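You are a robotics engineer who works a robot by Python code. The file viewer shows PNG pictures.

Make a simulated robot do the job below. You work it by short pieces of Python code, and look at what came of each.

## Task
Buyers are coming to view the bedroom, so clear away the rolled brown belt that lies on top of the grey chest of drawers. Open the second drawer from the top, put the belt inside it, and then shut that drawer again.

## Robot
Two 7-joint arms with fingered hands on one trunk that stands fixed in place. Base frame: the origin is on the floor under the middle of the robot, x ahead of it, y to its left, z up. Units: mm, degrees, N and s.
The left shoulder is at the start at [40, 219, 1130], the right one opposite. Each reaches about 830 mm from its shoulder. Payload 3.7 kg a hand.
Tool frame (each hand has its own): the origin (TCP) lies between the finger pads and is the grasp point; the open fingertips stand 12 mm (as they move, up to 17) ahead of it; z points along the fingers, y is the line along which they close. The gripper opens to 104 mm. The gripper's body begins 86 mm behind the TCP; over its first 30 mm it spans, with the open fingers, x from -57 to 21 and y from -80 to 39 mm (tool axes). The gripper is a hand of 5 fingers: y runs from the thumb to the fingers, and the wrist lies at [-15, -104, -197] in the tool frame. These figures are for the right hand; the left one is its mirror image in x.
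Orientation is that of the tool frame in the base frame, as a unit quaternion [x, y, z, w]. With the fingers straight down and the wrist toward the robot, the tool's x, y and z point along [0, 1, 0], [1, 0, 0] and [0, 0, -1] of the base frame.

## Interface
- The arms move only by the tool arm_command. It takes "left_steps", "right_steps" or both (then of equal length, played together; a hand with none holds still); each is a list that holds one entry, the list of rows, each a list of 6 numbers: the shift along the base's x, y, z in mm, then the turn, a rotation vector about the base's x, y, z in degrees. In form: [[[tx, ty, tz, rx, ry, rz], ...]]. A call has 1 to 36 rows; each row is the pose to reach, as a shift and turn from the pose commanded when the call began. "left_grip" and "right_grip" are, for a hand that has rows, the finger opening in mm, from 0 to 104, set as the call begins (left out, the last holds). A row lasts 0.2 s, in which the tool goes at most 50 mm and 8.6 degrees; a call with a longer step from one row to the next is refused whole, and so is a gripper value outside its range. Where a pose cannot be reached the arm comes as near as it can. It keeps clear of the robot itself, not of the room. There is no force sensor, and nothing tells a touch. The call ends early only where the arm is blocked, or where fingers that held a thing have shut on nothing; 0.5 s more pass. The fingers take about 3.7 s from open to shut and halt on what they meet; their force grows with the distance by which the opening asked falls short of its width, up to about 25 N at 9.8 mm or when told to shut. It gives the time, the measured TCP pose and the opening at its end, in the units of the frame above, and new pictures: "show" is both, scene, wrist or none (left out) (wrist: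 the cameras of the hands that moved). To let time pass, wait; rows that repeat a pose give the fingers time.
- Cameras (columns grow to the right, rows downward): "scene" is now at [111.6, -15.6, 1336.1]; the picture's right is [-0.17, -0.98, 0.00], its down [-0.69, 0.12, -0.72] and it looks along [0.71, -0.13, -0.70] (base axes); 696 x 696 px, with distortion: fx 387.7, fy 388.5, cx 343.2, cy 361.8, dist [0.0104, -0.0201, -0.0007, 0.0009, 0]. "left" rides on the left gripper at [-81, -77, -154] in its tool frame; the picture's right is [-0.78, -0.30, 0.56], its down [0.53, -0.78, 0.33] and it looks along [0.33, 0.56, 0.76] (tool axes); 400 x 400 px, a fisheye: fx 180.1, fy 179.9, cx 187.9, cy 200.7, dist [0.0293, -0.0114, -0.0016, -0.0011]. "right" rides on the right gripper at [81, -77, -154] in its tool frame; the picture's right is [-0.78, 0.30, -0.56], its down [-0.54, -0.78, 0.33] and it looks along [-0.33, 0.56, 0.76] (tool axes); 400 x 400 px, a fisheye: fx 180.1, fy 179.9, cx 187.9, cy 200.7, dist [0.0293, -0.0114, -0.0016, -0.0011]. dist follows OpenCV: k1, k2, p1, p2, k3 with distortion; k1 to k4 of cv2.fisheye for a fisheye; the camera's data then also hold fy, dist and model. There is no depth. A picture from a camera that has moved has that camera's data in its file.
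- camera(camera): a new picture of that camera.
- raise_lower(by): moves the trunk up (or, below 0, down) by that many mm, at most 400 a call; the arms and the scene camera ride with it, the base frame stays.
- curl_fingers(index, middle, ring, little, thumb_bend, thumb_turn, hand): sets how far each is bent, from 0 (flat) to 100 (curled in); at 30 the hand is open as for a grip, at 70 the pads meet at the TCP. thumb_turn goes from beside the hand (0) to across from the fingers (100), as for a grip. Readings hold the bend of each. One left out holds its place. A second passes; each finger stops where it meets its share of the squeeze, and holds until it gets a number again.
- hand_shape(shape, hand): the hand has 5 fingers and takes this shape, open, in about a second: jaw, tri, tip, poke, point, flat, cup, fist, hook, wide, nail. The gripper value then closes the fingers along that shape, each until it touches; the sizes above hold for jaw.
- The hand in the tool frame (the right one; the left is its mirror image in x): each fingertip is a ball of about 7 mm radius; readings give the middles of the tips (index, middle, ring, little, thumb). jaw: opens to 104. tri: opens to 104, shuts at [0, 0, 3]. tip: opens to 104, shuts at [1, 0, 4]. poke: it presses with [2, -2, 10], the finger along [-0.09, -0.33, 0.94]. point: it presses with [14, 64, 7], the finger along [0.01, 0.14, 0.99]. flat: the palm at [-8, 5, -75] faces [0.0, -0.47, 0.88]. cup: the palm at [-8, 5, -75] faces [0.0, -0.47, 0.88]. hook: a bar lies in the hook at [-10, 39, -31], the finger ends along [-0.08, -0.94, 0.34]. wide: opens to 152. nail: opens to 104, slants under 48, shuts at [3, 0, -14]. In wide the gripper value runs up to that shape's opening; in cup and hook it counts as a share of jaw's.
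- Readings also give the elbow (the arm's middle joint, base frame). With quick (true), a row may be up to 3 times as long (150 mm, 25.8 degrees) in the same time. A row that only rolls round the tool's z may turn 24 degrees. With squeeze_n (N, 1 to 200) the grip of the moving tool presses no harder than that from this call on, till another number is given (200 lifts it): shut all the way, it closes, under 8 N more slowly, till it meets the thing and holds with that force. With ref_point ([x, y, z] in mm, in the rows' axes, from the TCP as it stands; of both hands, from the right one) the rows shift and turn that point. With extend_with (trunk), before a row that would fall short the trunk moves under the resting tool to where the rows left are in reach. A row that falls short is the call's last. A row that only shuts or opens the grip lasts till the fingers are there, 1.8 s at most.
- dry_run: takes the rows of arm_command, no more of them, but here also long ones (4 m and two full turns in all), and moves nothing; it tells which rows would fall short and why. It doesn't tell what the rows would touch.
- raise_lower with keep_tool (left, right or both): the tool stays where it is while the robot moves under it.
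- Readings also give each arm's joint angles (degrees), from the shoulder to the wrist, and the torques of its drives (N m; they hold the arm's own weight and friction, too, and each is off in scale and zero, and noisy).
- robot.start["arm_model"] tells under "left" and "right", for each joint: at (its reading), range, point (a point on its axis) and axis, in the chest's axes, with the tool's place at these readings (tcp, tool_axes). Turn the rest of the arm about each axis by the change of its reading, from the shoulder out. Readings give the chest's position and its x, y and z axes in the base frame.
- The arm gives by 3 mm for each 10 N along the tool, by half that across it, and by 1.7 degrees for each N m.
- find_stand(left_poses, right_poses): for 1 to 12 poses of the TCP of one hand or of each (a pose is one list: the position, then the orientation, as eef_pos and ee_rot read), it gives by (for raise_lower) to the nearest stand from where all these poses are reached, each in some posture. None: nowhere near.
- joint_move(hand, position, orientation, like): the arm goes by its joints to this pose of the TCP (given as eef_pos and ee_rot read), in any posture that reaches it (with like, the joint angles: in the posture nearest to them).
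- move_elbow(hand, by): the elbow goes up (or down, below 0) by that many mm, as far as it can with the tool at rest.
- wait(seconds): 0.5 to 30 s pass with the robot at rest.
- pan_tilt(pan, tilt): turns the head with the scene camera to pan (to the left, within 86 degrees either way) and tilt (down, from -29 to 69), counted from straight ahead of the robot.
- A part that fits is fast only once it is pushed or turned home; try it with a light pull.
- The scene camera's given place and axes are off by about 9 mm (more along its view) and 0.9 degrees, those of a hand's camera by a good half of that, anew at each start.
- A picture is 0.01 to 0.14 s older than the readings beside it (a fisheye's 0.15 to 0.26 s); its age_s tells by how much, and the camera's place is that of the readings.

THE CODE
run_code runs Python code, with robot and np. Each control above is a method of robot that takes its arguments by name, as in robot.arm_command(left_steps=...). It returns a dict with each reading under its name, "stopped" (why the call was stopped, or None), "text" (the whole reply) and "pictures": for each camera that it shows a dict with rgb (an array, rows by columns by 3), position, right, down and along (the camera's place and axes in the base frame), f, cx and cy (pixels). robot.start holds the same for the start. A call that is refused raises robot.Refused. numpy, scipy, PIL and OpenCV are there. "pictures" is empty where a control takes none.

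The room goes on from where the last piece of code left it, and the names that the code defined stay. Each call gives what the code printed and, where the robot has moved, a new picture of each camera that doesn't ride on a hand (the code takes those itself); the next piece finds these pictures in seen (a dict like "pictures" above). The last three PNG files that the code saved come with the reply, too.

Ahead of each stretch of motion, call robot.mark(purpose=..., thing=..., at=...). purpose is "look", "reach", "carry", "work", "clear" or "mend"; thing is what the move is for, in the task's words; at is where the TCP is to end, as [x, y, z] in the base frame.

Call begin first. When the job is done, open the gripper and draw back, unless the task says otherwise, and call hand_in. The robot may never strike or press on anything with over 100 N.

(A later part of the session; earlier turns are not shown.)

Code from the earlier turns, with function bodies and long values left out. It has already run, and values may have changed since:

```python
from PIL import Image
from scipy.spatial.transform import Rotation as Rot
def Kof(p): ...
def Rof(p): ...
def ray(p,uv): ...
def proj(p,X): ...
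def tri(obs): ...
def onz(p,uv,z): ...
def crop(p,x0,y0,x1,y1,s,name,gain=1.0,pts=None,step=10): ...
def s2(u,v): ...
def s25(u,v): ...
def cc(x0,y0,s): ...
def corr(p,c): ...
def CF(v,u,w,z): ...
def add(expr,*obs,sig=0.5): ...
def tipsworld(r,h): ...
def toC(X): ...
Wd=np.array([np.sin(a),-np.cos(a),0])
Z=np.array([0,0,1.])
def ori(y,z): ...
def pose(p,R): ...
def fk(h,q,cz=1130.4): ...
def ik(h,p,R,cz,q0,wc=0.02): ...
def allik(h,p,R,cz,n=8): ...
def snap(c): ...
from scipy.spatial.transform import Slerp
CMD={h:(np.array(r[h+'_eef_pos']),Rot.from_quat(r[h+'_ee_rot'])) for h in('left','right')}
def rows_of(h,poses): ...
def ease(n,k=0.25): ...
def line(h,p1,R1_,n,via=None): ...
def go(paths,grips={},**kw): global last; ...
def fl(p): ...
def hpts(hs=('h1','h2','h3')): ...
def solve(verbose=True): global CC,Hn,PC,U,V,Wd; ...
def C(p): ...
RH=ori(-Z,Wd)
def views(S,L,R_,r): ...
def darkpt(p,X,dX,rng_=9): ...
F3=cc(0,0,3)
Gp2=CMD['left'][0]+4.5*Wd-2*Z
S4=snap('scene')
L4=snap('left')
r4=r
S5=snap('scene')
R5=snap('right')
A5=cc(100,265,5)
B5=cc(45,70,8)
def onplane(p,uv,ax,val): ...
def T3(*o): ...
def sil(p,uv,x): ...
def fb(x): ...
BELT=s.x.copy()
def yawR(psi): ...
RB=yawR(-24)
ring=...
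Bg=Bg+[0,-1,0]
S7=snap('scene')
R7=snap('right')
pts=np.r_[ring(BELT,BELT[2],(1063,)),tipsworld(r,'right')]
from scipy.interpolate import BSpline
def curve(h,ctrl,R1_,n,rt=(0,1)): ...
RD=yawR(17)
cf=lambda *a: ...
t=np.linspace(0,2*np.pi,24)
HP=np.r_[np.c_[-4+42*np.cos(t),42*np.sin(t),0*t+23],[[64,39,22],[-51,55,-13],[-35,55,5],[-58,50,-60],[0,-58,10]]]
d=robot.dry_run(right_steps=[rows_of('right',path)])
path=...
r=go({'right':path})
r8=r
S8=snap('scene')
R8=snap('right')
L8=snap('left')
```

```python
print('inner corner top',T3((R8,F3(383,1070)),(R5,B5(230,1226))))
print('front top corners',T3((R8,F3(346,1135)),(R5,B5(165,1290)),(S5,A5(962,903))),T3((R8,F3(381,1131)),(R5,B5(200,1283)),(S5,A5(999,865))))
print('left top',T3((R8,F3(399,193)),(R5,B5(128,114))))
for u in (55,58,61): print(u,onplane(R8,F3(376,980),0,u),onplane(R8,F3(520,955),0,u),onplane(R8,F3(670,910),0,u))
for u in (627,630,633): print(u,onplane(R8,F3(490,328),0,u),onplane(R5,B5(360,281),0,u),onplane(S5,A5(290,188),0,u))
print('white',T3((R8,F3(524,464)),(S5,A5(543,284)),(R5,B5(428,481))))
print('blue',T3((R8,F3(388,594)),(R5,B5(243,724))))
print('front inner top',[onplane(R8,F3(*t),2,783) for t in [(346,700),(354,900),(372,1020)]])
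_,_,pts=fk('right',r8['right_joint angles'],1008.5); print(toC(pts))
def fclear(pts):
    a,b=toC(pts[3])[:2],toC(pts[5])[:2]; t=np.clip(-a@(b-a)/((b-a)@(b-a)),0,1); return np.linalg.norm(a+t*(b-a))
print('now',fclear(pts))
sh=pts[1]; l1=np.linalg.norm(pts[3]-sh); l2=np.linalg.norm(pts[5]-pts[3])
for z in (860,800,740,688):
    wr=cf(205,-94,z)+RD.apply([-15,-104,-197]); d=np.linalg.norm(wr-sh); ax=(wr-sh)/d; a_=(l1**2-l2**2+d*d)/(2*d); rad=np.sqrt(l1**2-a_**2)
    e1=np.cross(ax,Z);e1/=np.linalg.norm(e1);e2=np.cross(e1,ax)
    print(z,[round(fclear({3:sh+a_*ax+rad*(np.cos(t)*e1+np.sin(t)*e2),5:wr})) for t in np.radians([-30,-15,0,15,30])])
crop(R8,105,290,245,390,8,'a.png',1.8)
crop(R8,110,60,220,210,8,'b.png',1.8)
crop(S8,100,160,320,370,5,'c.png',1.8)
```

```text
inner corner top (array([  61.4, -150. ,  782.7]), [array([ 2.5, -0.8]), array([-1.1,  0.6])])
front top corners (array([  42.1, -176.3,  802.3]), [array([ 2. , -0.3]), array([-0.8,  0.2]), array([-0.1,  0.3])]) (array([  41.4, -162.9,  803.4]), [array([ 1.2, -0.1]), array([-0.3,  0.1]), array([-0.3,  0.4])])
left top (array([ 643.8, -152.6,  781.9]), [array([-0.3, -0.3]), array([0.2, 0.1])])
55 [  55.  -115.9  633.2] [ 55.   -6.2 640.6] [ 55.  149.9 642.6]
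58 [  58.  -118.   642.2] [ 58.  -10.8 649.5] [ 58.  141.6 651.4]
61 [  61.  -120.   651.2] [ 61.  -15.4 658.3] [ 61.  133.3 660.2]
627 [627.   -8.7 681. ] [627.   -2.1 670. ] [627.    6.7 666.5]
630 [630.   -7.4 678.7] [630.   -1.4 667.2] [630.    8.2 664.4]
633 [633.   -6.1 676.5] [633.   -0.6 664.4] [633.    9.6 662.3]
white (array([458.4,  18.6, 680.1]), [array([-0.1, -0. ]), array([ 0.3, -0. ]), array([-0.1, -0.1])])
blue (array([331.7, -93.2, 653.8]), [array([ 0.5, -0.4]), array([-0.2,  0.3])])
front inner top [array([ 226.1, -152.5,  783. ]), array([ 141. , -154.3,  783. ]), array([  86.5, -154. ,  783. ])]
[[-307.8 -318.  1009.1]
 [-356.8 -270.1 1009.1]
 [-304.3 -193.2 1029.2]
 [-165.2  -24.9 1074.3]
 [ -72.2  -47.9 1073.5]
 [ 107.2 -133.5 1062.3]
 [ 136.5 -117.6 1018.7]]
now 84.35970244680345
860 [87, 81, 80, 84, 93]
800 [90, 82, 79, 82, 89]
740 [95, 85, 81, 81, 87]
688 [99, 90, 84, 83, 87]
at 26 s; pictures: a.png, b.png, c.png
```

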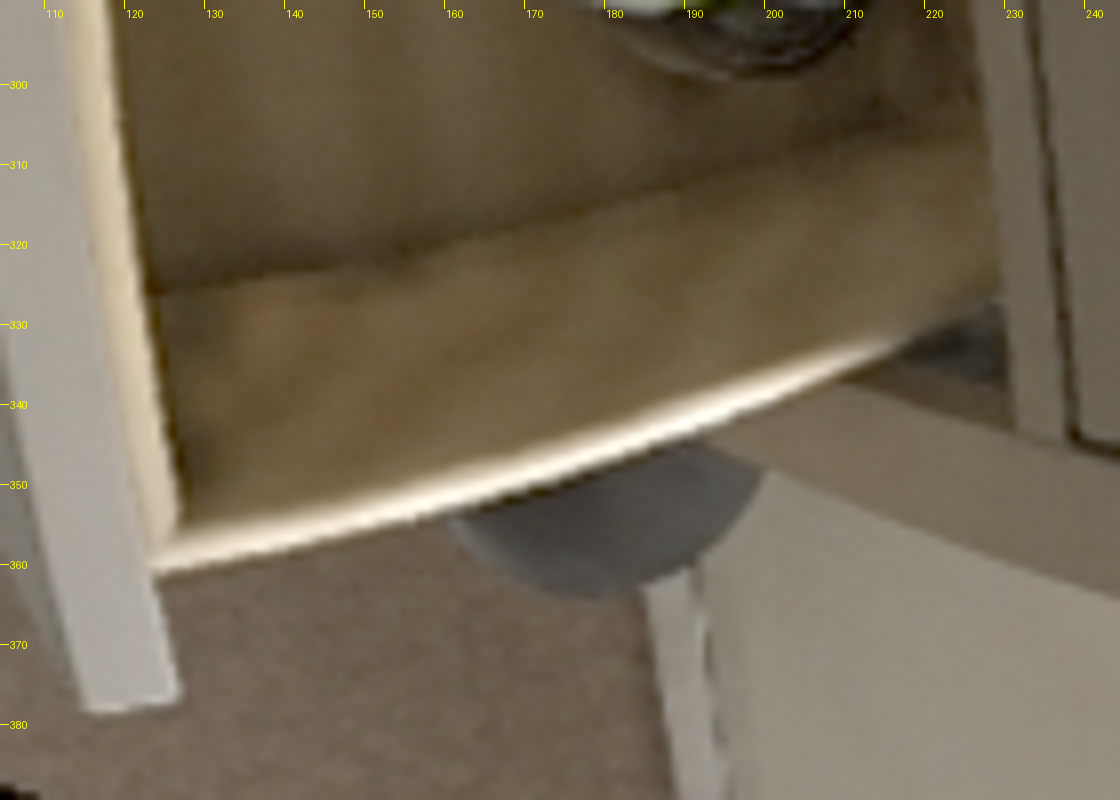

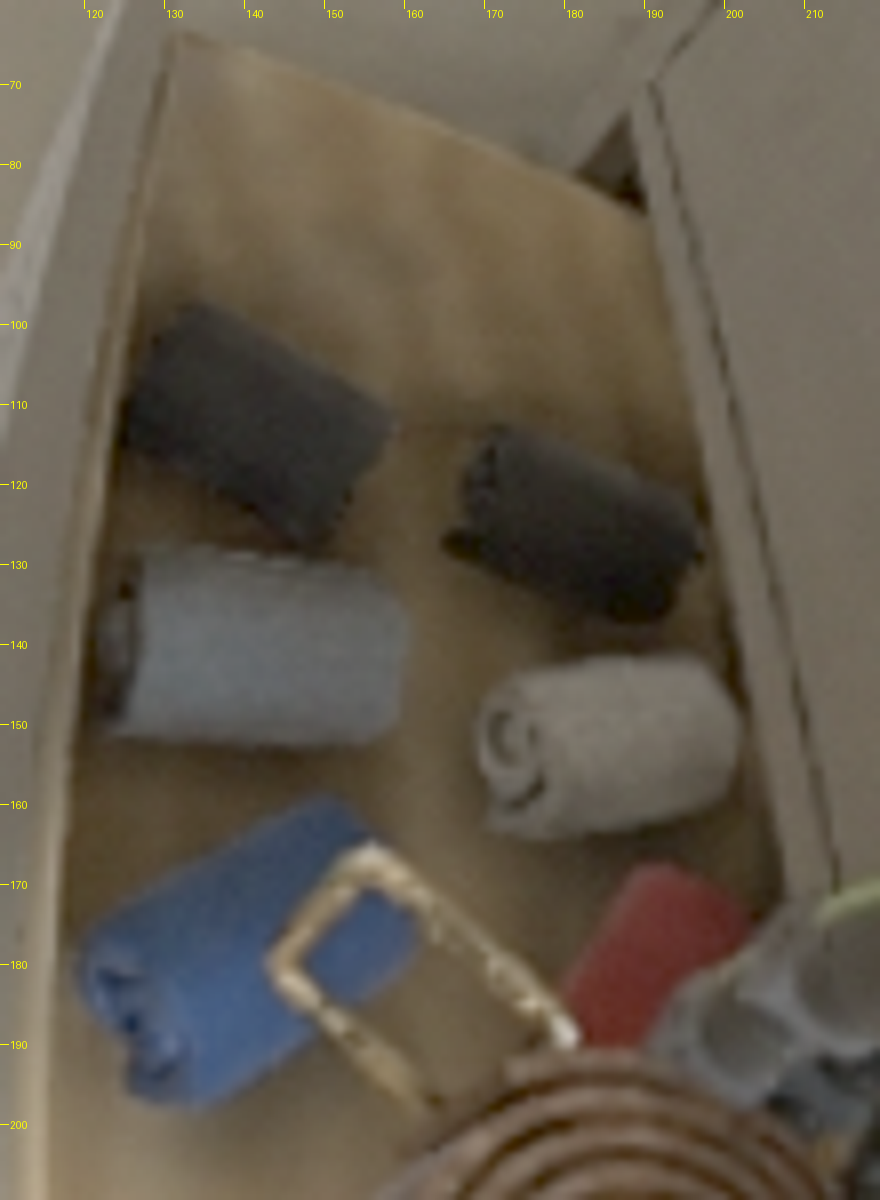

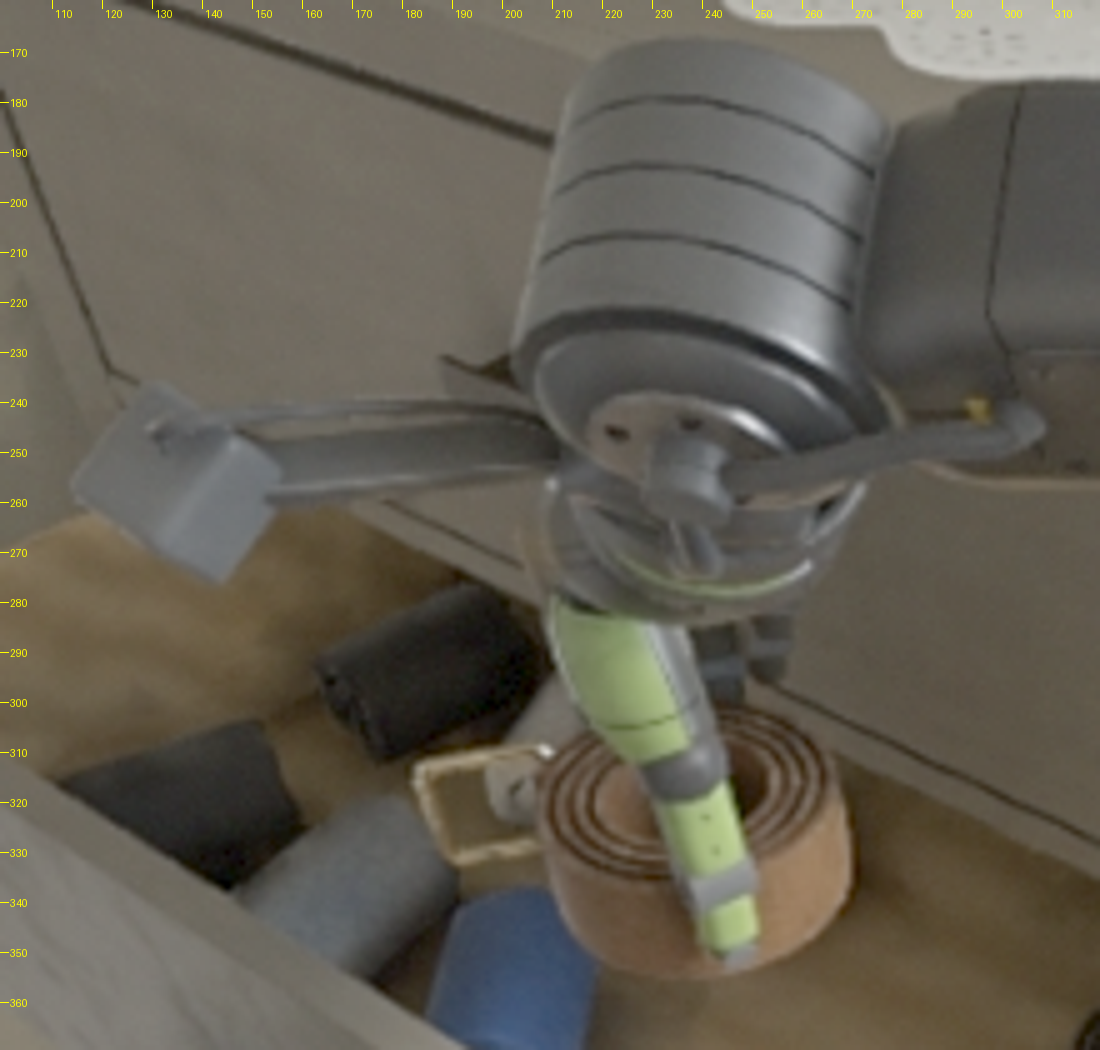

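```python
Pl=cf(205,-92,692)
robot.mark(purpose='carry',thing='rolled brown belt',at=fl(cf(205,-92,680)))
r=go({'right':line('right',Pl,RD,11)}); r9=r
S9=snap('scene');R9=snap('right')
print(toC(r['right_eef_pos']),toC(r['right_elbow']),r['left_eef_pos'])
crop(R9,0,0,400,400,3,'b.png',1.5,step=50)
crop(S9,140,250,400,470,5,'c.png',1.8)
```

```text
right pos [560.5, 59.1, 694.4] err [-0.   2.2  2.4] rot err [ 0.  -0.2 -0. ] open 80.7
  q [86.3, 8.3, -107.2, 79.5, -127.8, 54.6, -107.7] tau [16.56, 0.25, 5.45, 0.31, -0.72, -0.34, 0.11] elbow [359.6, -243.3, 978.5] 
  bend [38.0, 38.0, 43.0, 43.0, 40.0, 99.0] tips [[6.1, 47.6, 4.2], [-11.4, 48.9, 3.6], [-27.9, 42.2, 0.3], [-42.8, 45.1, -13.3], [-0.2, -47.0, 2.5]]
stopped None chest [2.7, 2.3, 1008.5] t 29.5
[206.5 -93.5 694.4] [-150.1  -25.7  978.5] [589.5, 229.0, 724.7]
at 30 s; pictures: scene, b.png, c.png
```

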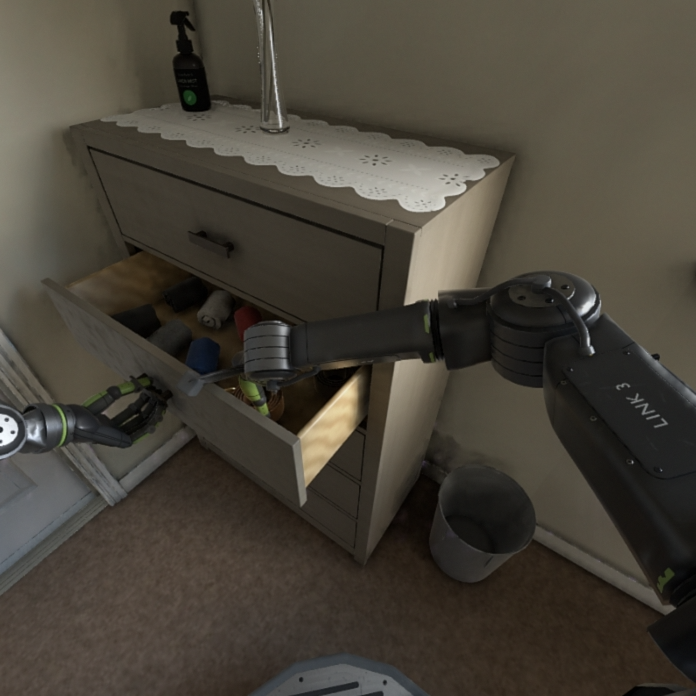

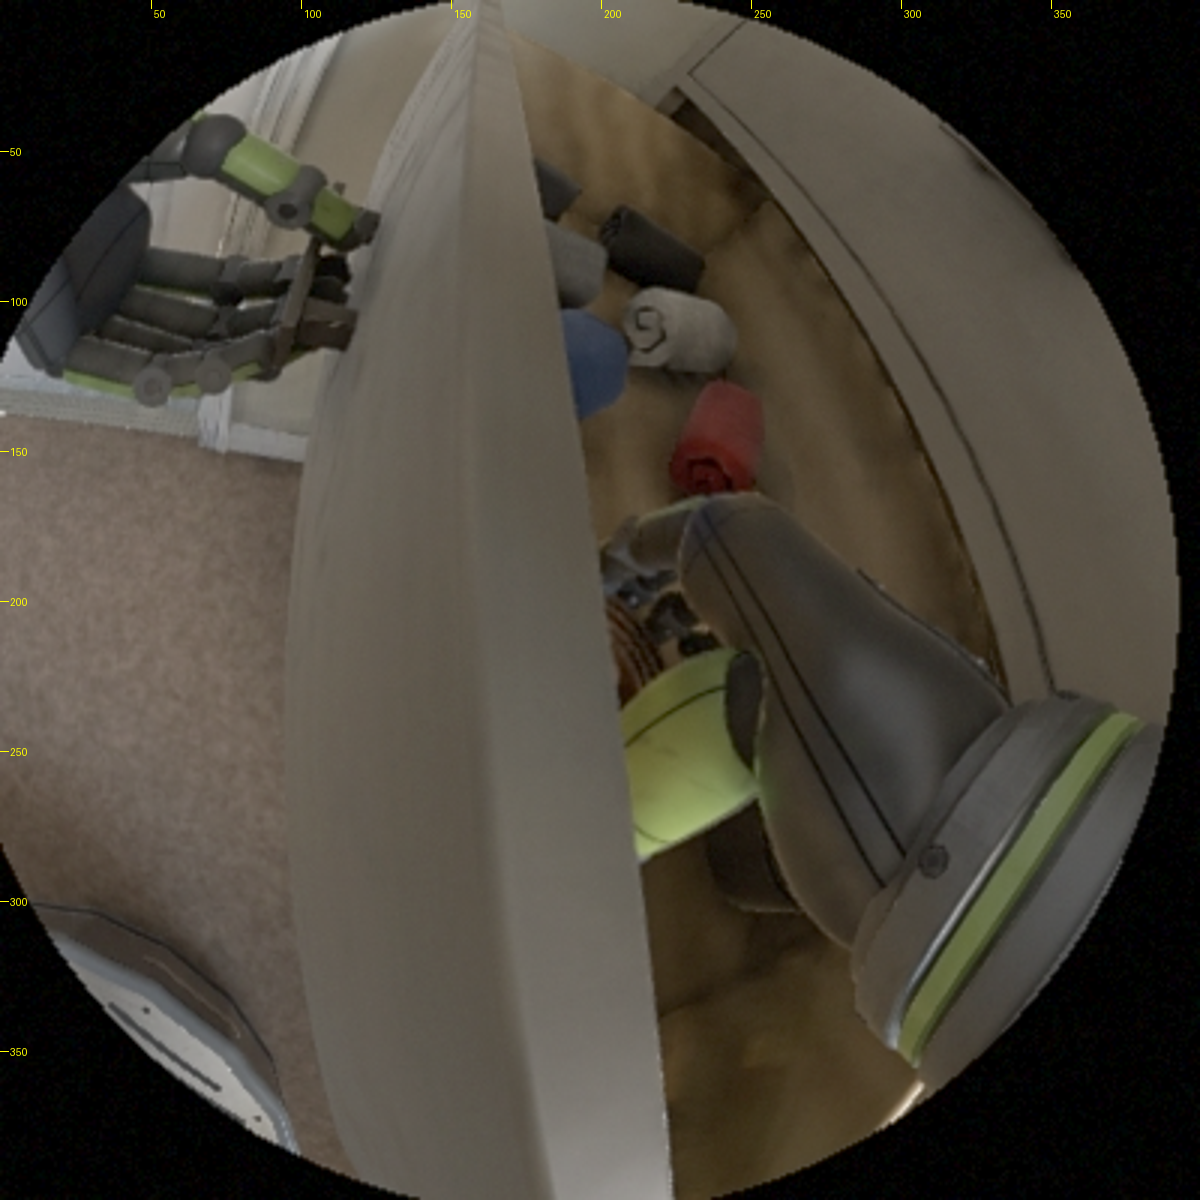

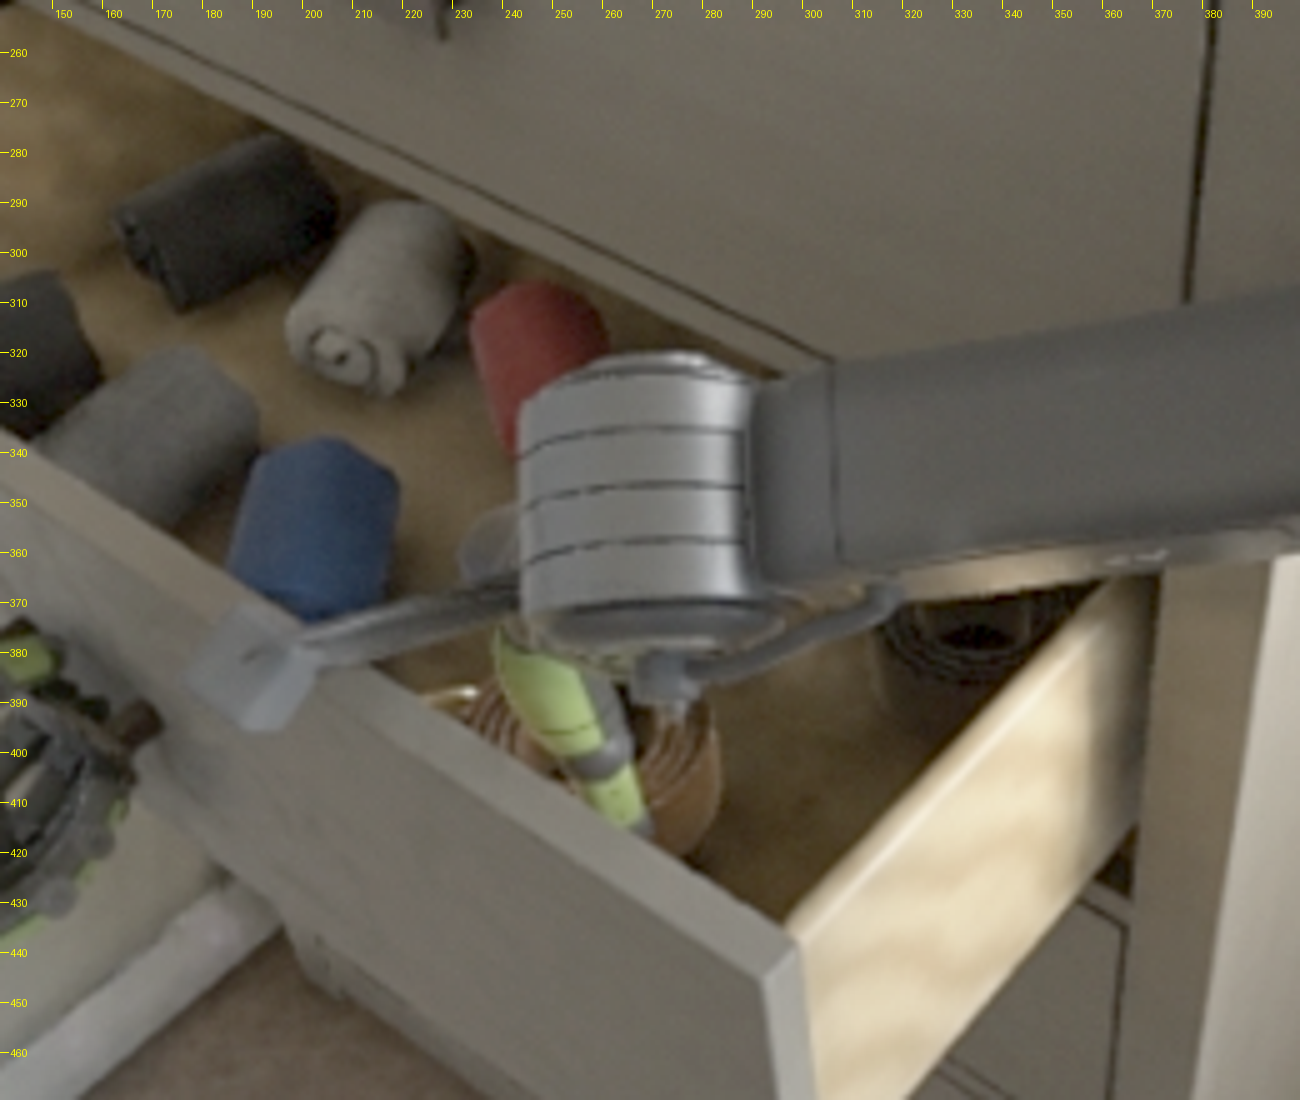

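```python
for z in (650,655,660,665,670):
    print(z,'R9',onplane(R9,F3(690,1002),2,z),onplane(R9,F3(780,957),2,z),'R8',onplane(R8,F3(520,953),2,z),onplane(R8,F3(590,932),2,z),'| left',onplane(R9,F3(590,219),2,z),onplane(R8,F3(490,338),2,z),onplane(R5,B5(360,281),2,z))
print('white',T3((R8,F3(524,464)),(S5,A5(543,284)),(R9,F3(648,326))))
print('red',T3((S5,A5(765,375)),(R9,F3(708,477))))
print('white top/bottom',onplane(R9,F3(650,288),0,462),onplane(R9,F3(680,374),0,440))
print('front top',onplane(R9,F3(622,720),1,-163),onplane(R9,F3(488,720),1,-177),toC(C(R9)['position']))
crop(R9,175,50,295,175,8,'a.png',2.0)
crop(R9,205,255,315,365,8,'b.png',2.2)
```

```text
650 R9 [ 55.9  -3.9 650. ] [ 52.1  75.2 650. ] R8 [ 59.7 -10.8 650. ] [ 61.3  53.6 650. ] | left [676.9  34.9 650. ] [650.5   8.6 650. ] [648.6   3.2 650. ]
655 R9 [ 58.9  -8.8 655. ] [ 55.3  68.2 655. ] R8 [ 61.4 -13.4 655. ] [ 63.   50.1 655. ] | left [664.2  29.  655. ] [644.1   5.7 655. ] [643.2   1.9 655. ]
660 R9 [ 62.  -13.7 660. ] [ 58.4  61.3 660. ] R8 [ 63.1 -16.  660. ] [ 64.6  46.6 660. ] | left [651.5  23.1 660. ] [637.7   2.8 660. ] [637.8   0.5 660. ]
665 R9 [ 65.1 -18.6 665. ] [ 61.6  54.4 665. ] R8 [ 64.8 -18.7 665. ] [ 66.3  43.1 665. ] | left [638.8  17.2 665. ] [631.3  -0.  665. ] [632.4  -0.8 665. ]
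670 R9 [ 68.2 -23.5 670. ] [ 64.8  47.5 670. ] R8 [ 66.4 -21.3 670. ] [ 67.9  39.6 670. ] | left [626.1  11.4 670. ] [624.8  -2.9 670. ] [627.   -2.1 670. ]
white (array([445.5,   8.9, 694.3]), [array([-0.2,  0.3]), array([-0.6, -0.7]), array([-0.1,  0.5])])
red (array([326. ,  20.7, 696.2]), [array([-0.8, -0.9]), array([-0.3,  1.4])])
white top/bottom [462.   -0.8 712.9] [440.   54.8 676. ]
front top [ 182.5 -163.   808. ] [ 182.9 -177.   807.8] [ 176.8 -196.8  847. ]
at 30 s; pictures: a.png, b.png
```

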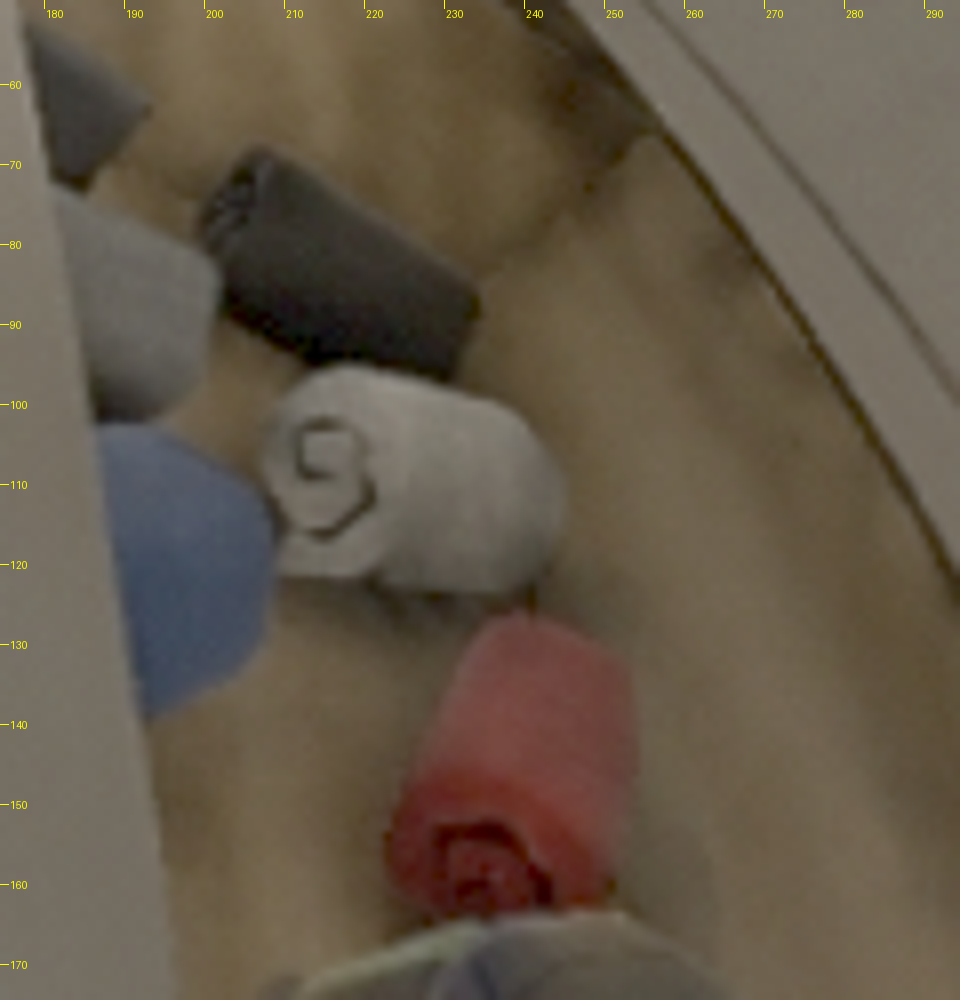

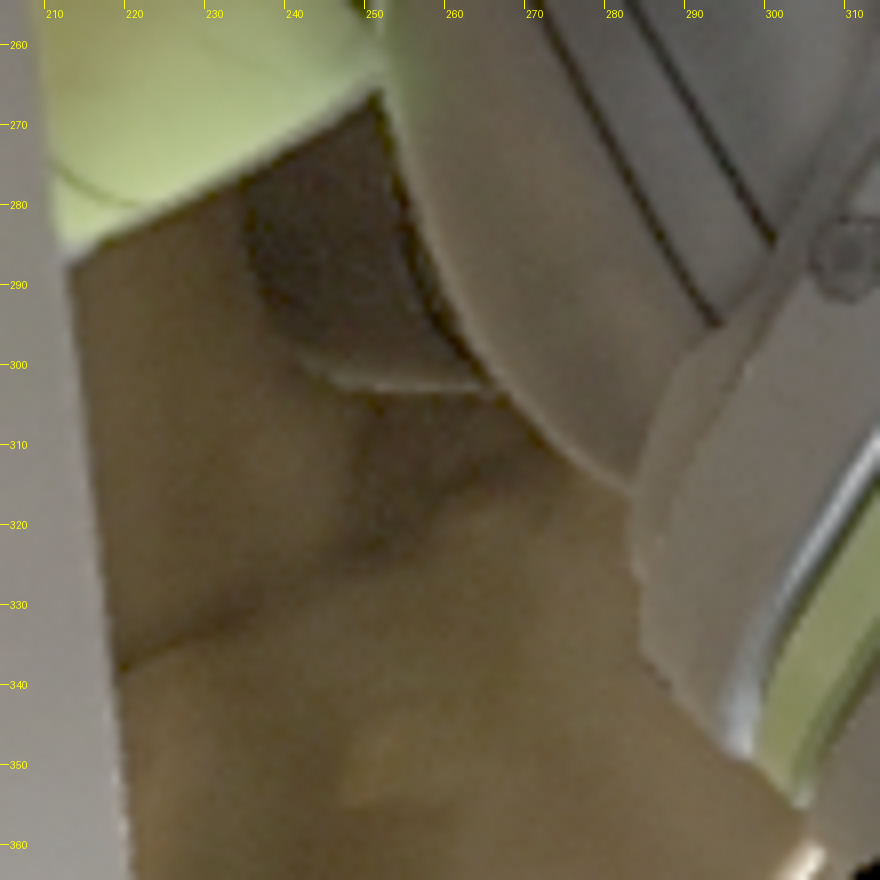

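```python
Pl2=Pl-6.5*Z
robot.mark(purpose='carry',thing='rolled brown belt',at=fl(Pl2))
r=go({'right':line('right',Pl2,RD,2)}); r10=r
S10=snap('scene');R10=snap('right')
print(r['left_eef_pos'],r['left_joint torques'],r9['left_joint torques'])
crop(R9,180,160,270,250,8,'a.png',1.8)
crop(R10,180,160,270,250,8,'b.png',1.8)
crop(S10,190,340,320,450,8,'c.png',1.8)
```

```text
right pos [560.0, 58.3, 686.9] err [-0.5  1.4  1.4] rot err [ 0.  -0.2 -0. ] open 80.7
  q [85.6, 8.2, -107.5, 78.8, -128.4, 54.0, -107.5] tau [16.47, -0.03, 5.28, 0.81, -0.88, -0.2, 0.19] elbow [355.5, -249.1, 979.2] 
  bend [38.0, 38.0, 43.0, 43.0, 40.0, 99.0] tips [[6.1, 47.6, 4.2], [-11.4, 48.9, 3.6], [-27.9, 42.2, 0.3], [-42.8, 45.1, -13.3], [-0.2, -47.0, 2.5]]
stopped None chest [2.7, 2.3, 1008.4] t 30.4
[589.5, 229.0, 724.7] [10.75, 2.98, 5.82, 1.34, 0.73, 0.47, 0.65] [11.18, 3.05, 5.93, 1.69, 0.75, 0.45, 0.59]
at 30 s; pictures: scene, a.png, b.png, c.png
```

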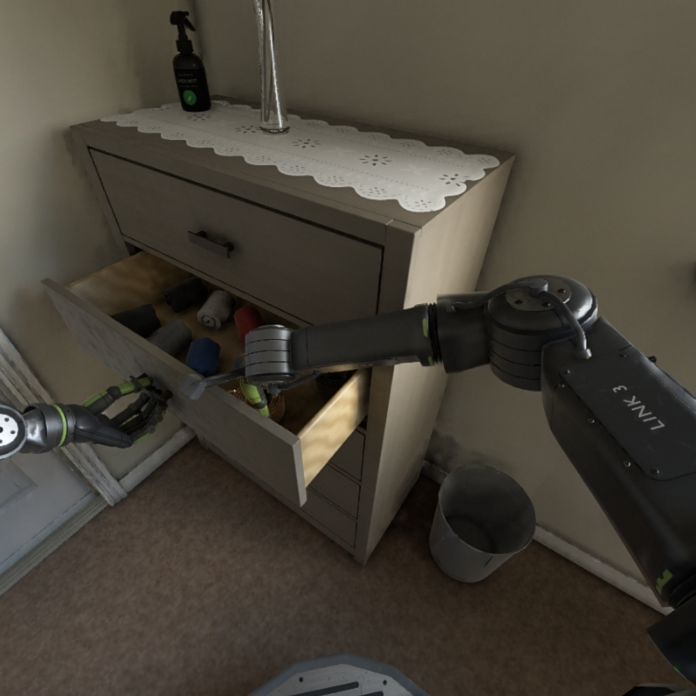

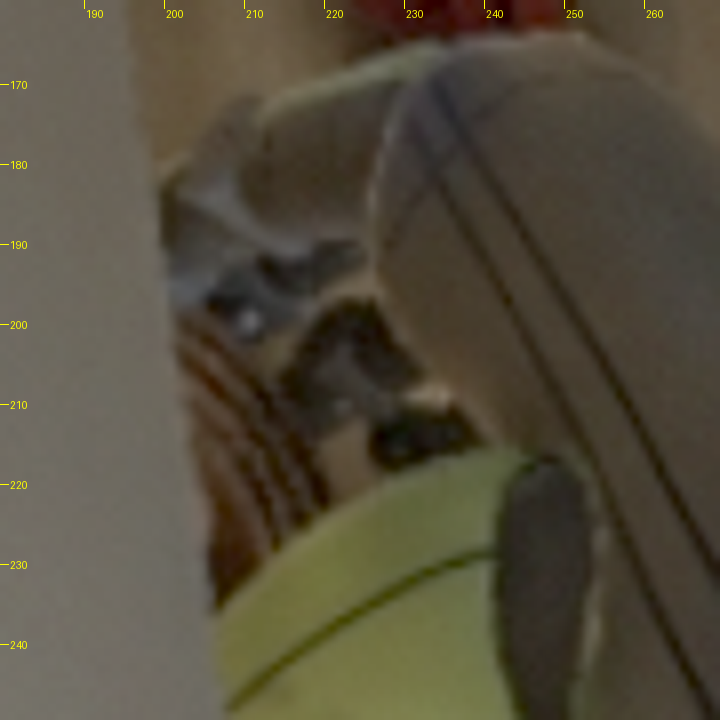

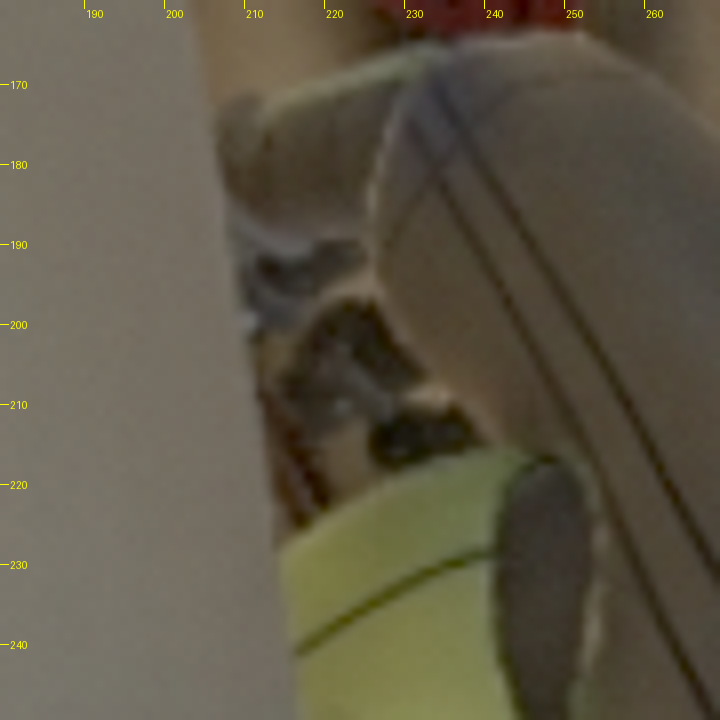

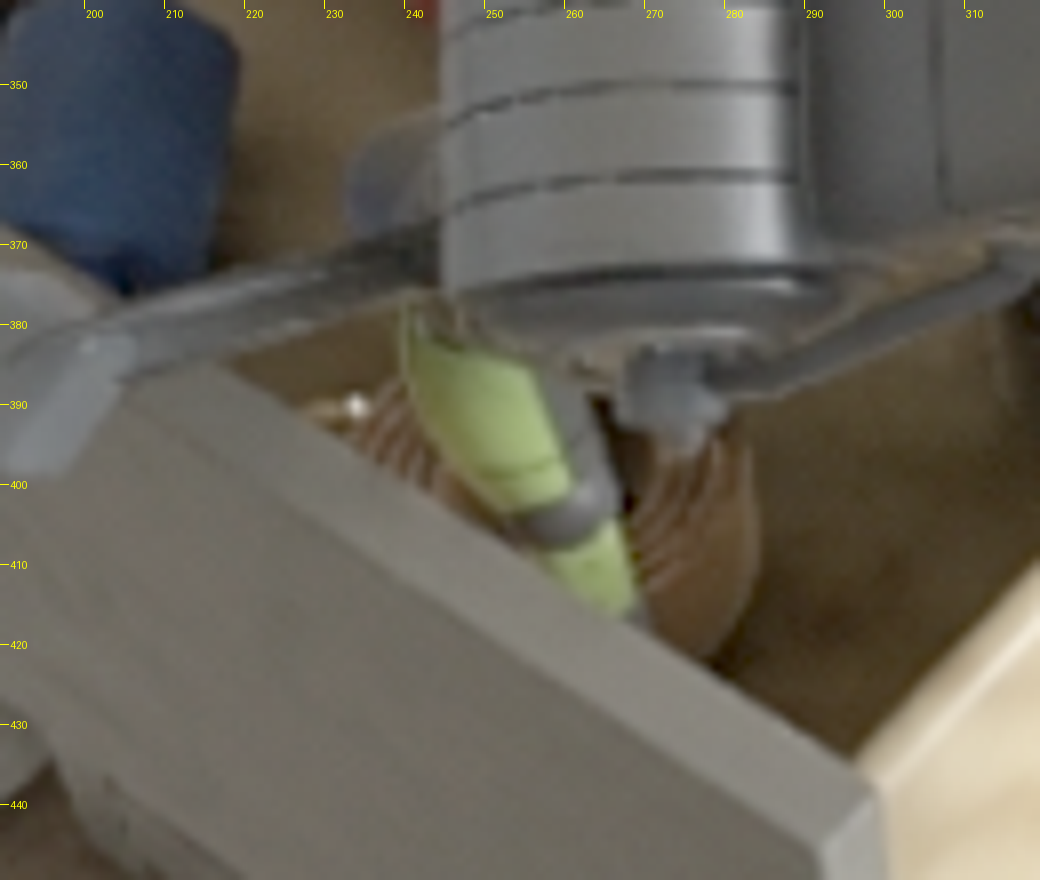

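```python
Pl3=Pl2-5*Z
robot.mark(purpose='carry',thing='rolled brown belt',at=fl(Pl3))
r=go({'right':line('right',Pl3,RD,2)}); r11=r
S11=snap('scene');R11=snap('right')
crop(R11,0,0,400,400,2,'b.png',1.8,step=50)
crop(S11,160,340,320,450,7,'c.png',1.8)
```

```text
right pos [560.0, 57.5, 682.9] err [-0.5  0.6  2.4] rot err [ 0.  -0.2 -0. ] open 80.6
  q [85.2, 8.1, -107.7, 78.7, -128.9, 53.8, -107.2] tau [15.57, -0.58, 4.63, 0.21, -0.57, -0.19, 0.08] elbow [357.2, -247.1, 977.2] 
  bend [38.0, 38.0, 43.0, 43.0, 40.0, 99.0] tips [[6.1, 47.6, 4.2], [-11.4, 48.9, 3.6], [-27.9, 42.2, 0.3], [-42.8, 45.1, -13.3], [-0.2, -47.0, 2.5]]
stopped None chest [2.6, 2.3, 1008.5] t 31.2
at 31 s; pictures: scene, b.png, c.png
```

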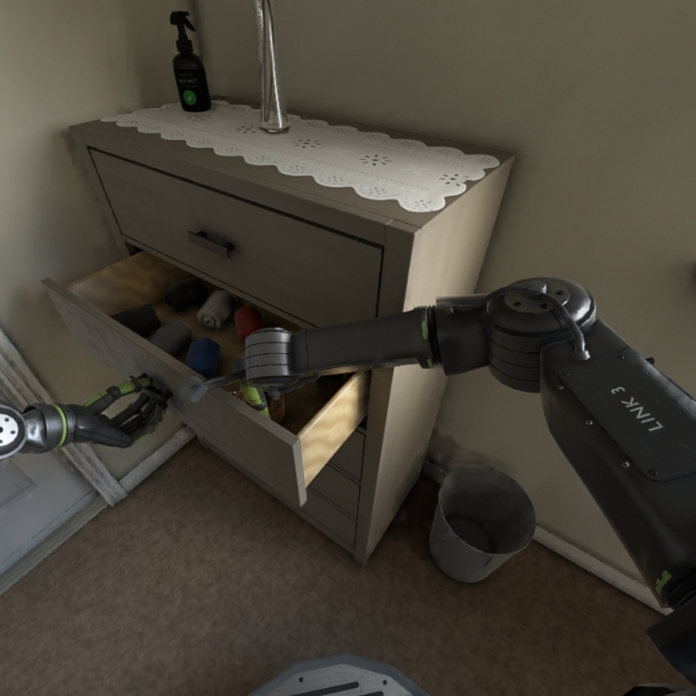

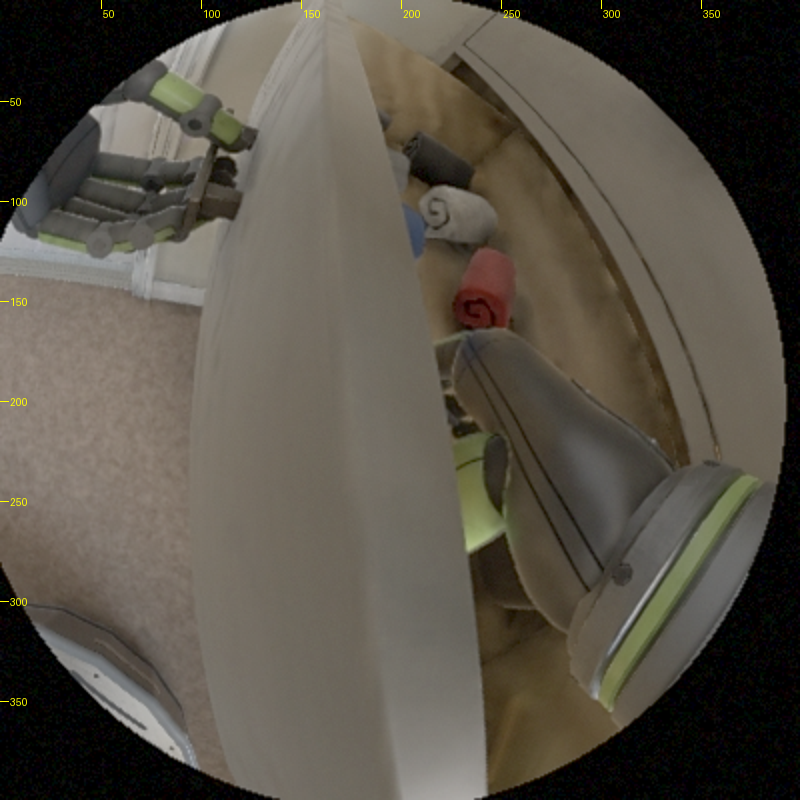

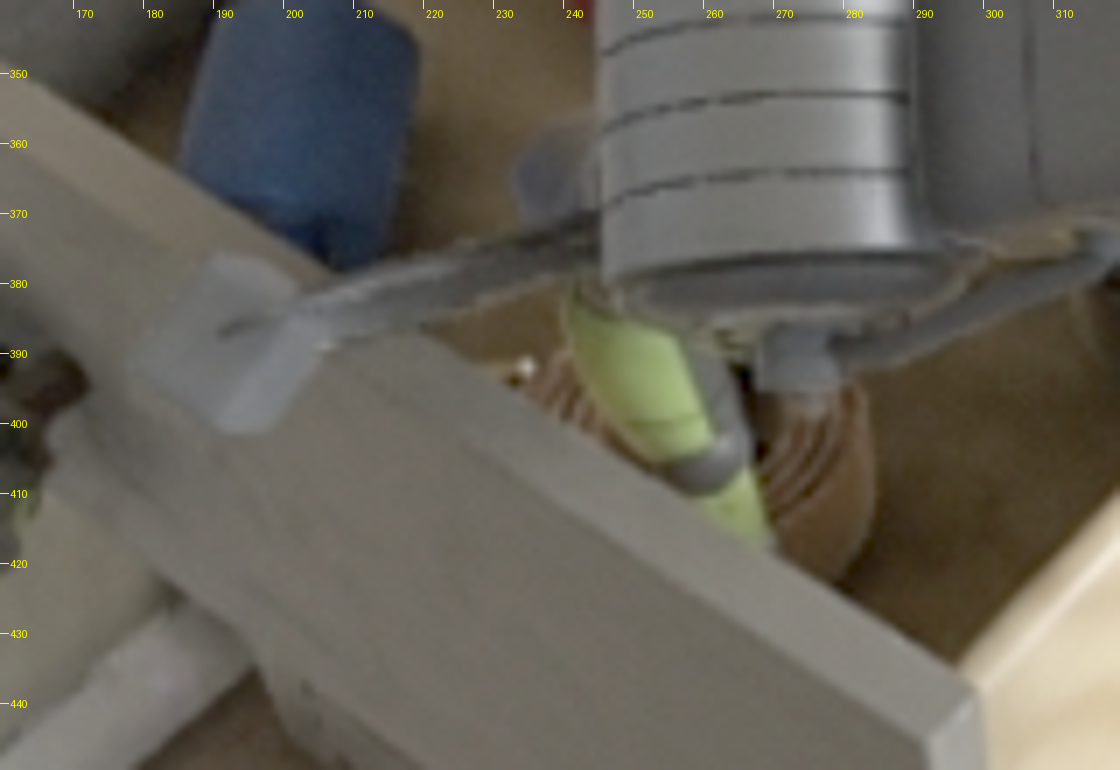

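```python
Up=cf(180,-145,915)
path=curve('right',[cf(205,-94,760),cf(205,-102,860),Up],RD,11)
print(robot.dry_run(right_steps=[rows_of('right',path)])['text'])
robot.mark(purpose='clear',thing='rolled brown belt',at=fl(Up))
r=go({'right':[(Pl3,RD)]},{'right':100})
if r['right_opening']>95:
    r=go({'right':path})
r12=r;S12=snap('scene');R12=snap('right')
crop(R12,0,0,400,400,3,'b.png',1.6,step=50)
crop(S12,100,265,380,450,4,'c.png',1.8)
```

```text
every row is in reach
right fingertips at the last pose, as now bent (base frame): [[549.0, 97.0, 913.0], [555.0, 81.0, 913.0], [554.0, 63.0, 917.0], [560.0, 50.0, 930.0], [460.0, 63.0, 914.0]]
right pos [558.9, 58.6, 682.5] err [-1.6  1.7  2. ] rot err [ 0.  -0.2 -0. ] open 96.2
  q [85.1, 8.0, -107.8, 78.6, -129.0, 53.7, -107.2] tau [15.51, -0.23, 4.51, 0.66, -0.63, -0.17, 0.13] elbow [355.3, -243.2, 976.8] 
  bend [32.0, 31.0, 32.0, 32.0, 35.0, 98.0] tips [[6.3, 56.1, 4.4], [-11.2, 57.2, 3.9], [-27.8, 56.6, -0.7], [-43.2, 54.8, -18.2], [-0.3, -58.3, 1.9]]
stopped None chest [2.6, 2.3, 1008.5] t 33.0
right pos [506.6, 77.3, 918.5] err [1.4 1.2 3.5] rot err [ 0.1 -0.1 -0.1] open 96.2
  q [108.8, 10.1, -93.1, 90.9, -105.7, 74.2, -111.7] tau [14.25, 0.99, 4.97, -1.27, -0.72, -0.3, 0.08] elbow [338.8, -258.7, 1110.8] 
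  bend [32.0, 31.0, 32.0, 32.0, 35.0, 98.0] tips [[6.3, 56.1, 4.4], [-11.2, 57.2, 3.9], [-27.8, 56.6, -0.7], [-43.2, 54.8, -18.2], [-0.3, -58.3, 1.9]]
stopped None chest [2.4, 2.3, 1008.4] t 35.7
at 36 s; pictures: scene, b.png, c.png
```

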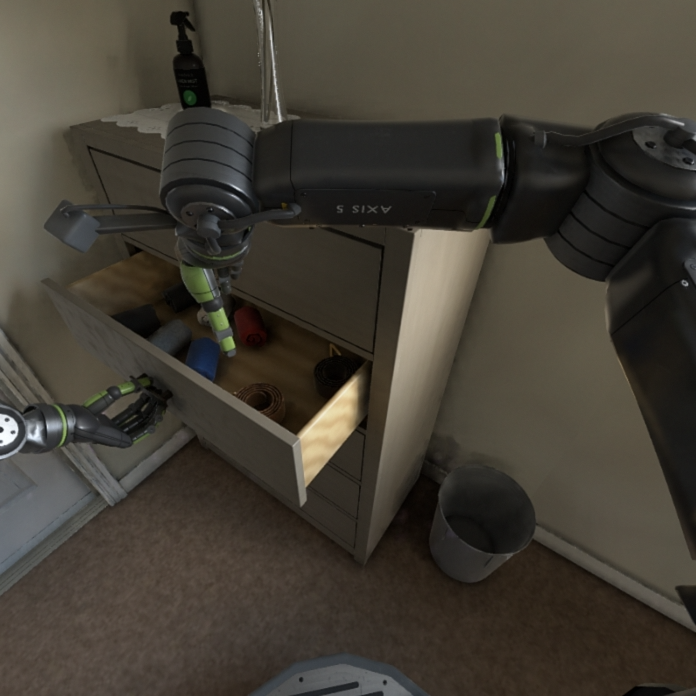

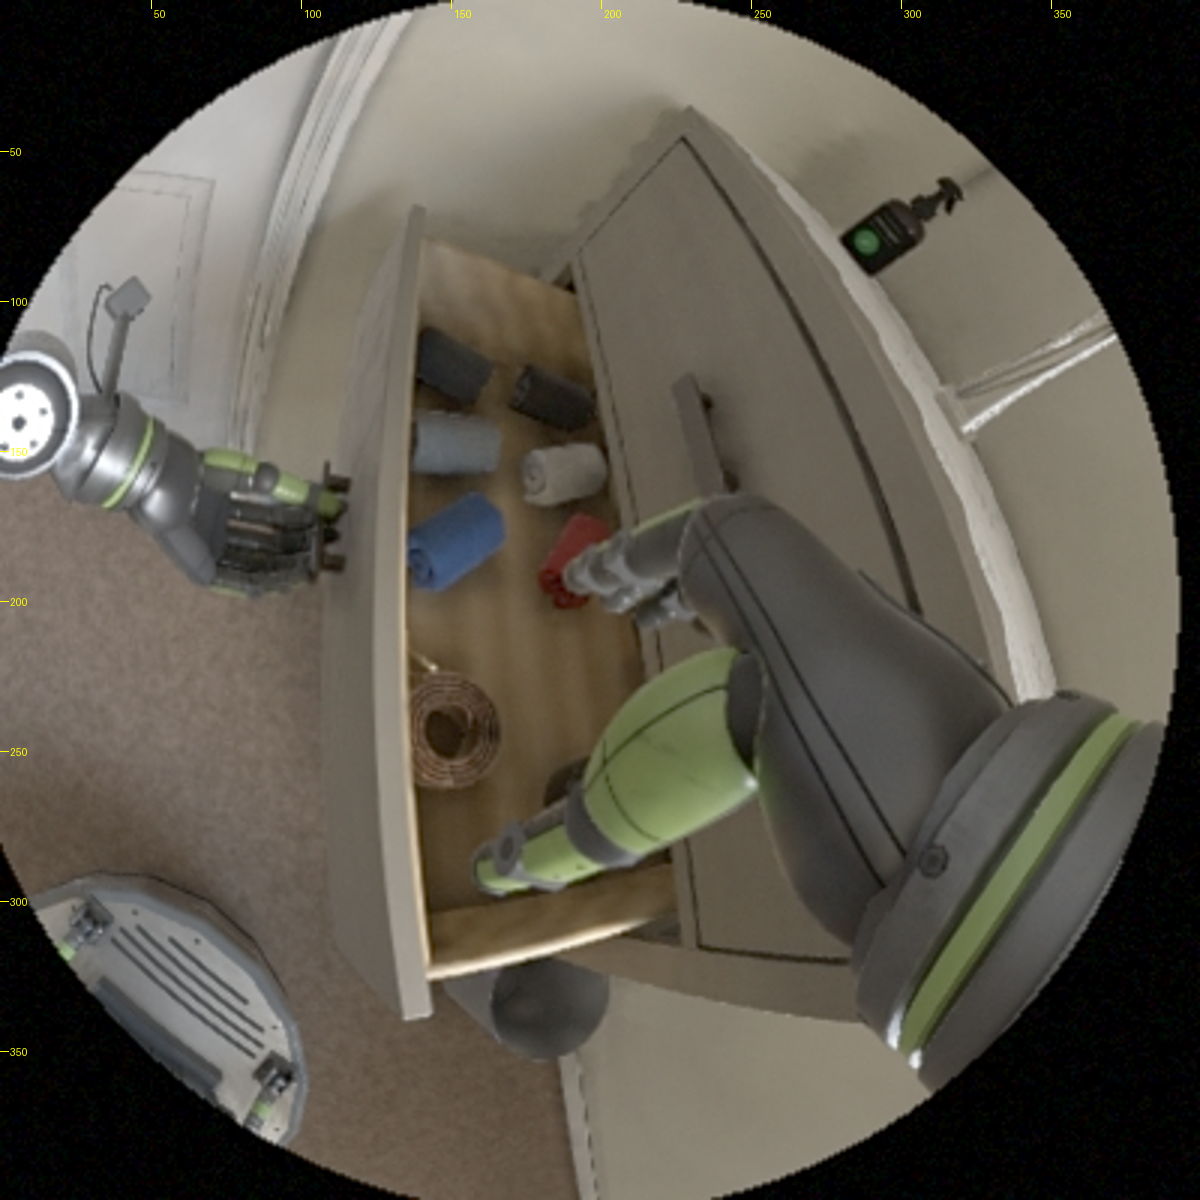

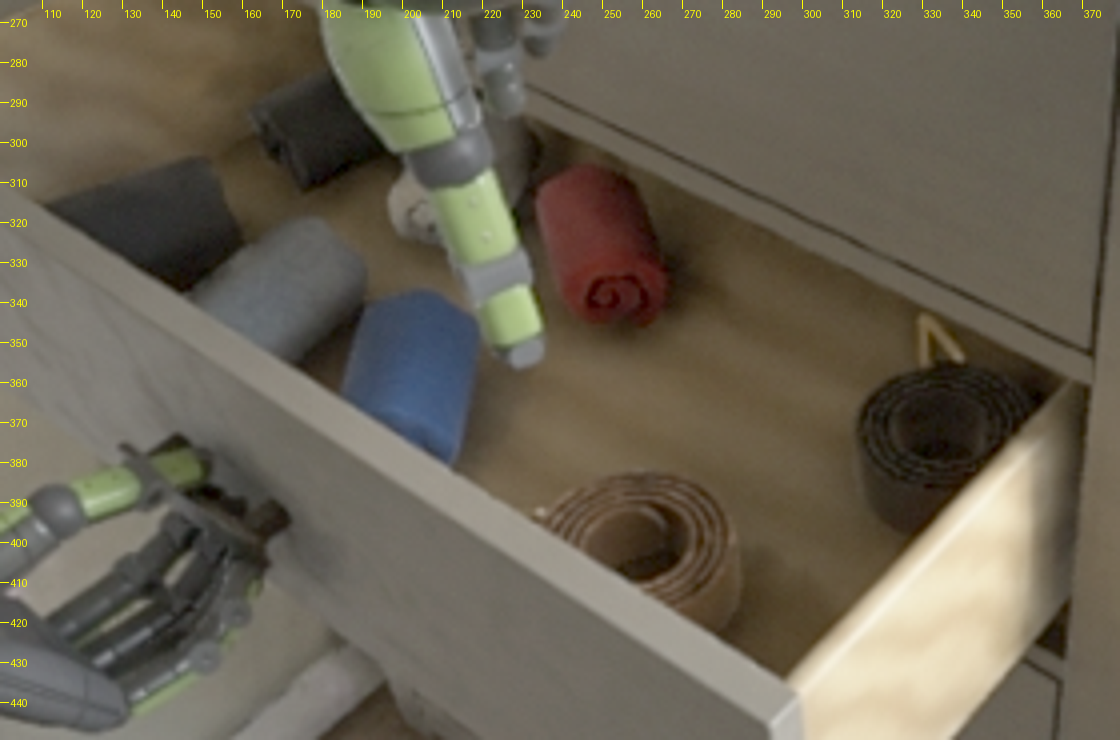

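```python
Sh=Gp2+1.5*Wd
robot.mark(purpose='work',thing='second drawer from the top',at=fl(Sh))
r=go({'left':line('left',Sh,RH,16)}); r13=r
S13=snap('scene');R13=snap('right');L13=snap('left')
print(toC(r['left_eef_pos']),toC(r4['left_eef_pos']))
crop(R13,110,60,320,350,4,'a.png',1.6,step=50)
Image.fromarray(np.concatenate([(255*(p['rgb']/255.)**(1/1.6)).astype(np.uint8) for p in (L4,L13)],1)).resize((1600,800),Image.BICUBIC).save('b.png')
Image.fromarray(np.concatenate([(255*(p['rgb'][310:470,290:400]/255.)**(1/1.6)).astype(np.uint8) for p in (S4,S13)],1)).resize((1320,960),Image.BICUBIC).save('c.png')
```

```text
left pos [716.1, 103.3, 724.1] err [-4.   1.2 -0.7] rot err [ 0.8 -0.4 -0.9] open 6.3
  q [75.8, 28.5, -100.1, 57.7, 121.2, -20.2, 139.0] tau [16.26, -0.84, 6.35, 0.19, 1.01, 0.89, 0.75] elbow [317.8, 354.7, 937.5] 
  bend [70.0, 70.0, 68.0, 70.0, 66.0, 100.0] tips [[-4.8, 7.9, 3.3], [10.5, 7.0, 2.5], [27.7, 11.2, 0.1], [42.7, 10.1, -12.6], [0.4, -13.1, 3.1]]
stopped None chest [2.2, 0.0, 1008.8] t 39.2
[346.9 -13.2 724.1] [347.9 -11.3 724.3]
at 39 s; pictures: scene, a.png, b.png, c.png
```

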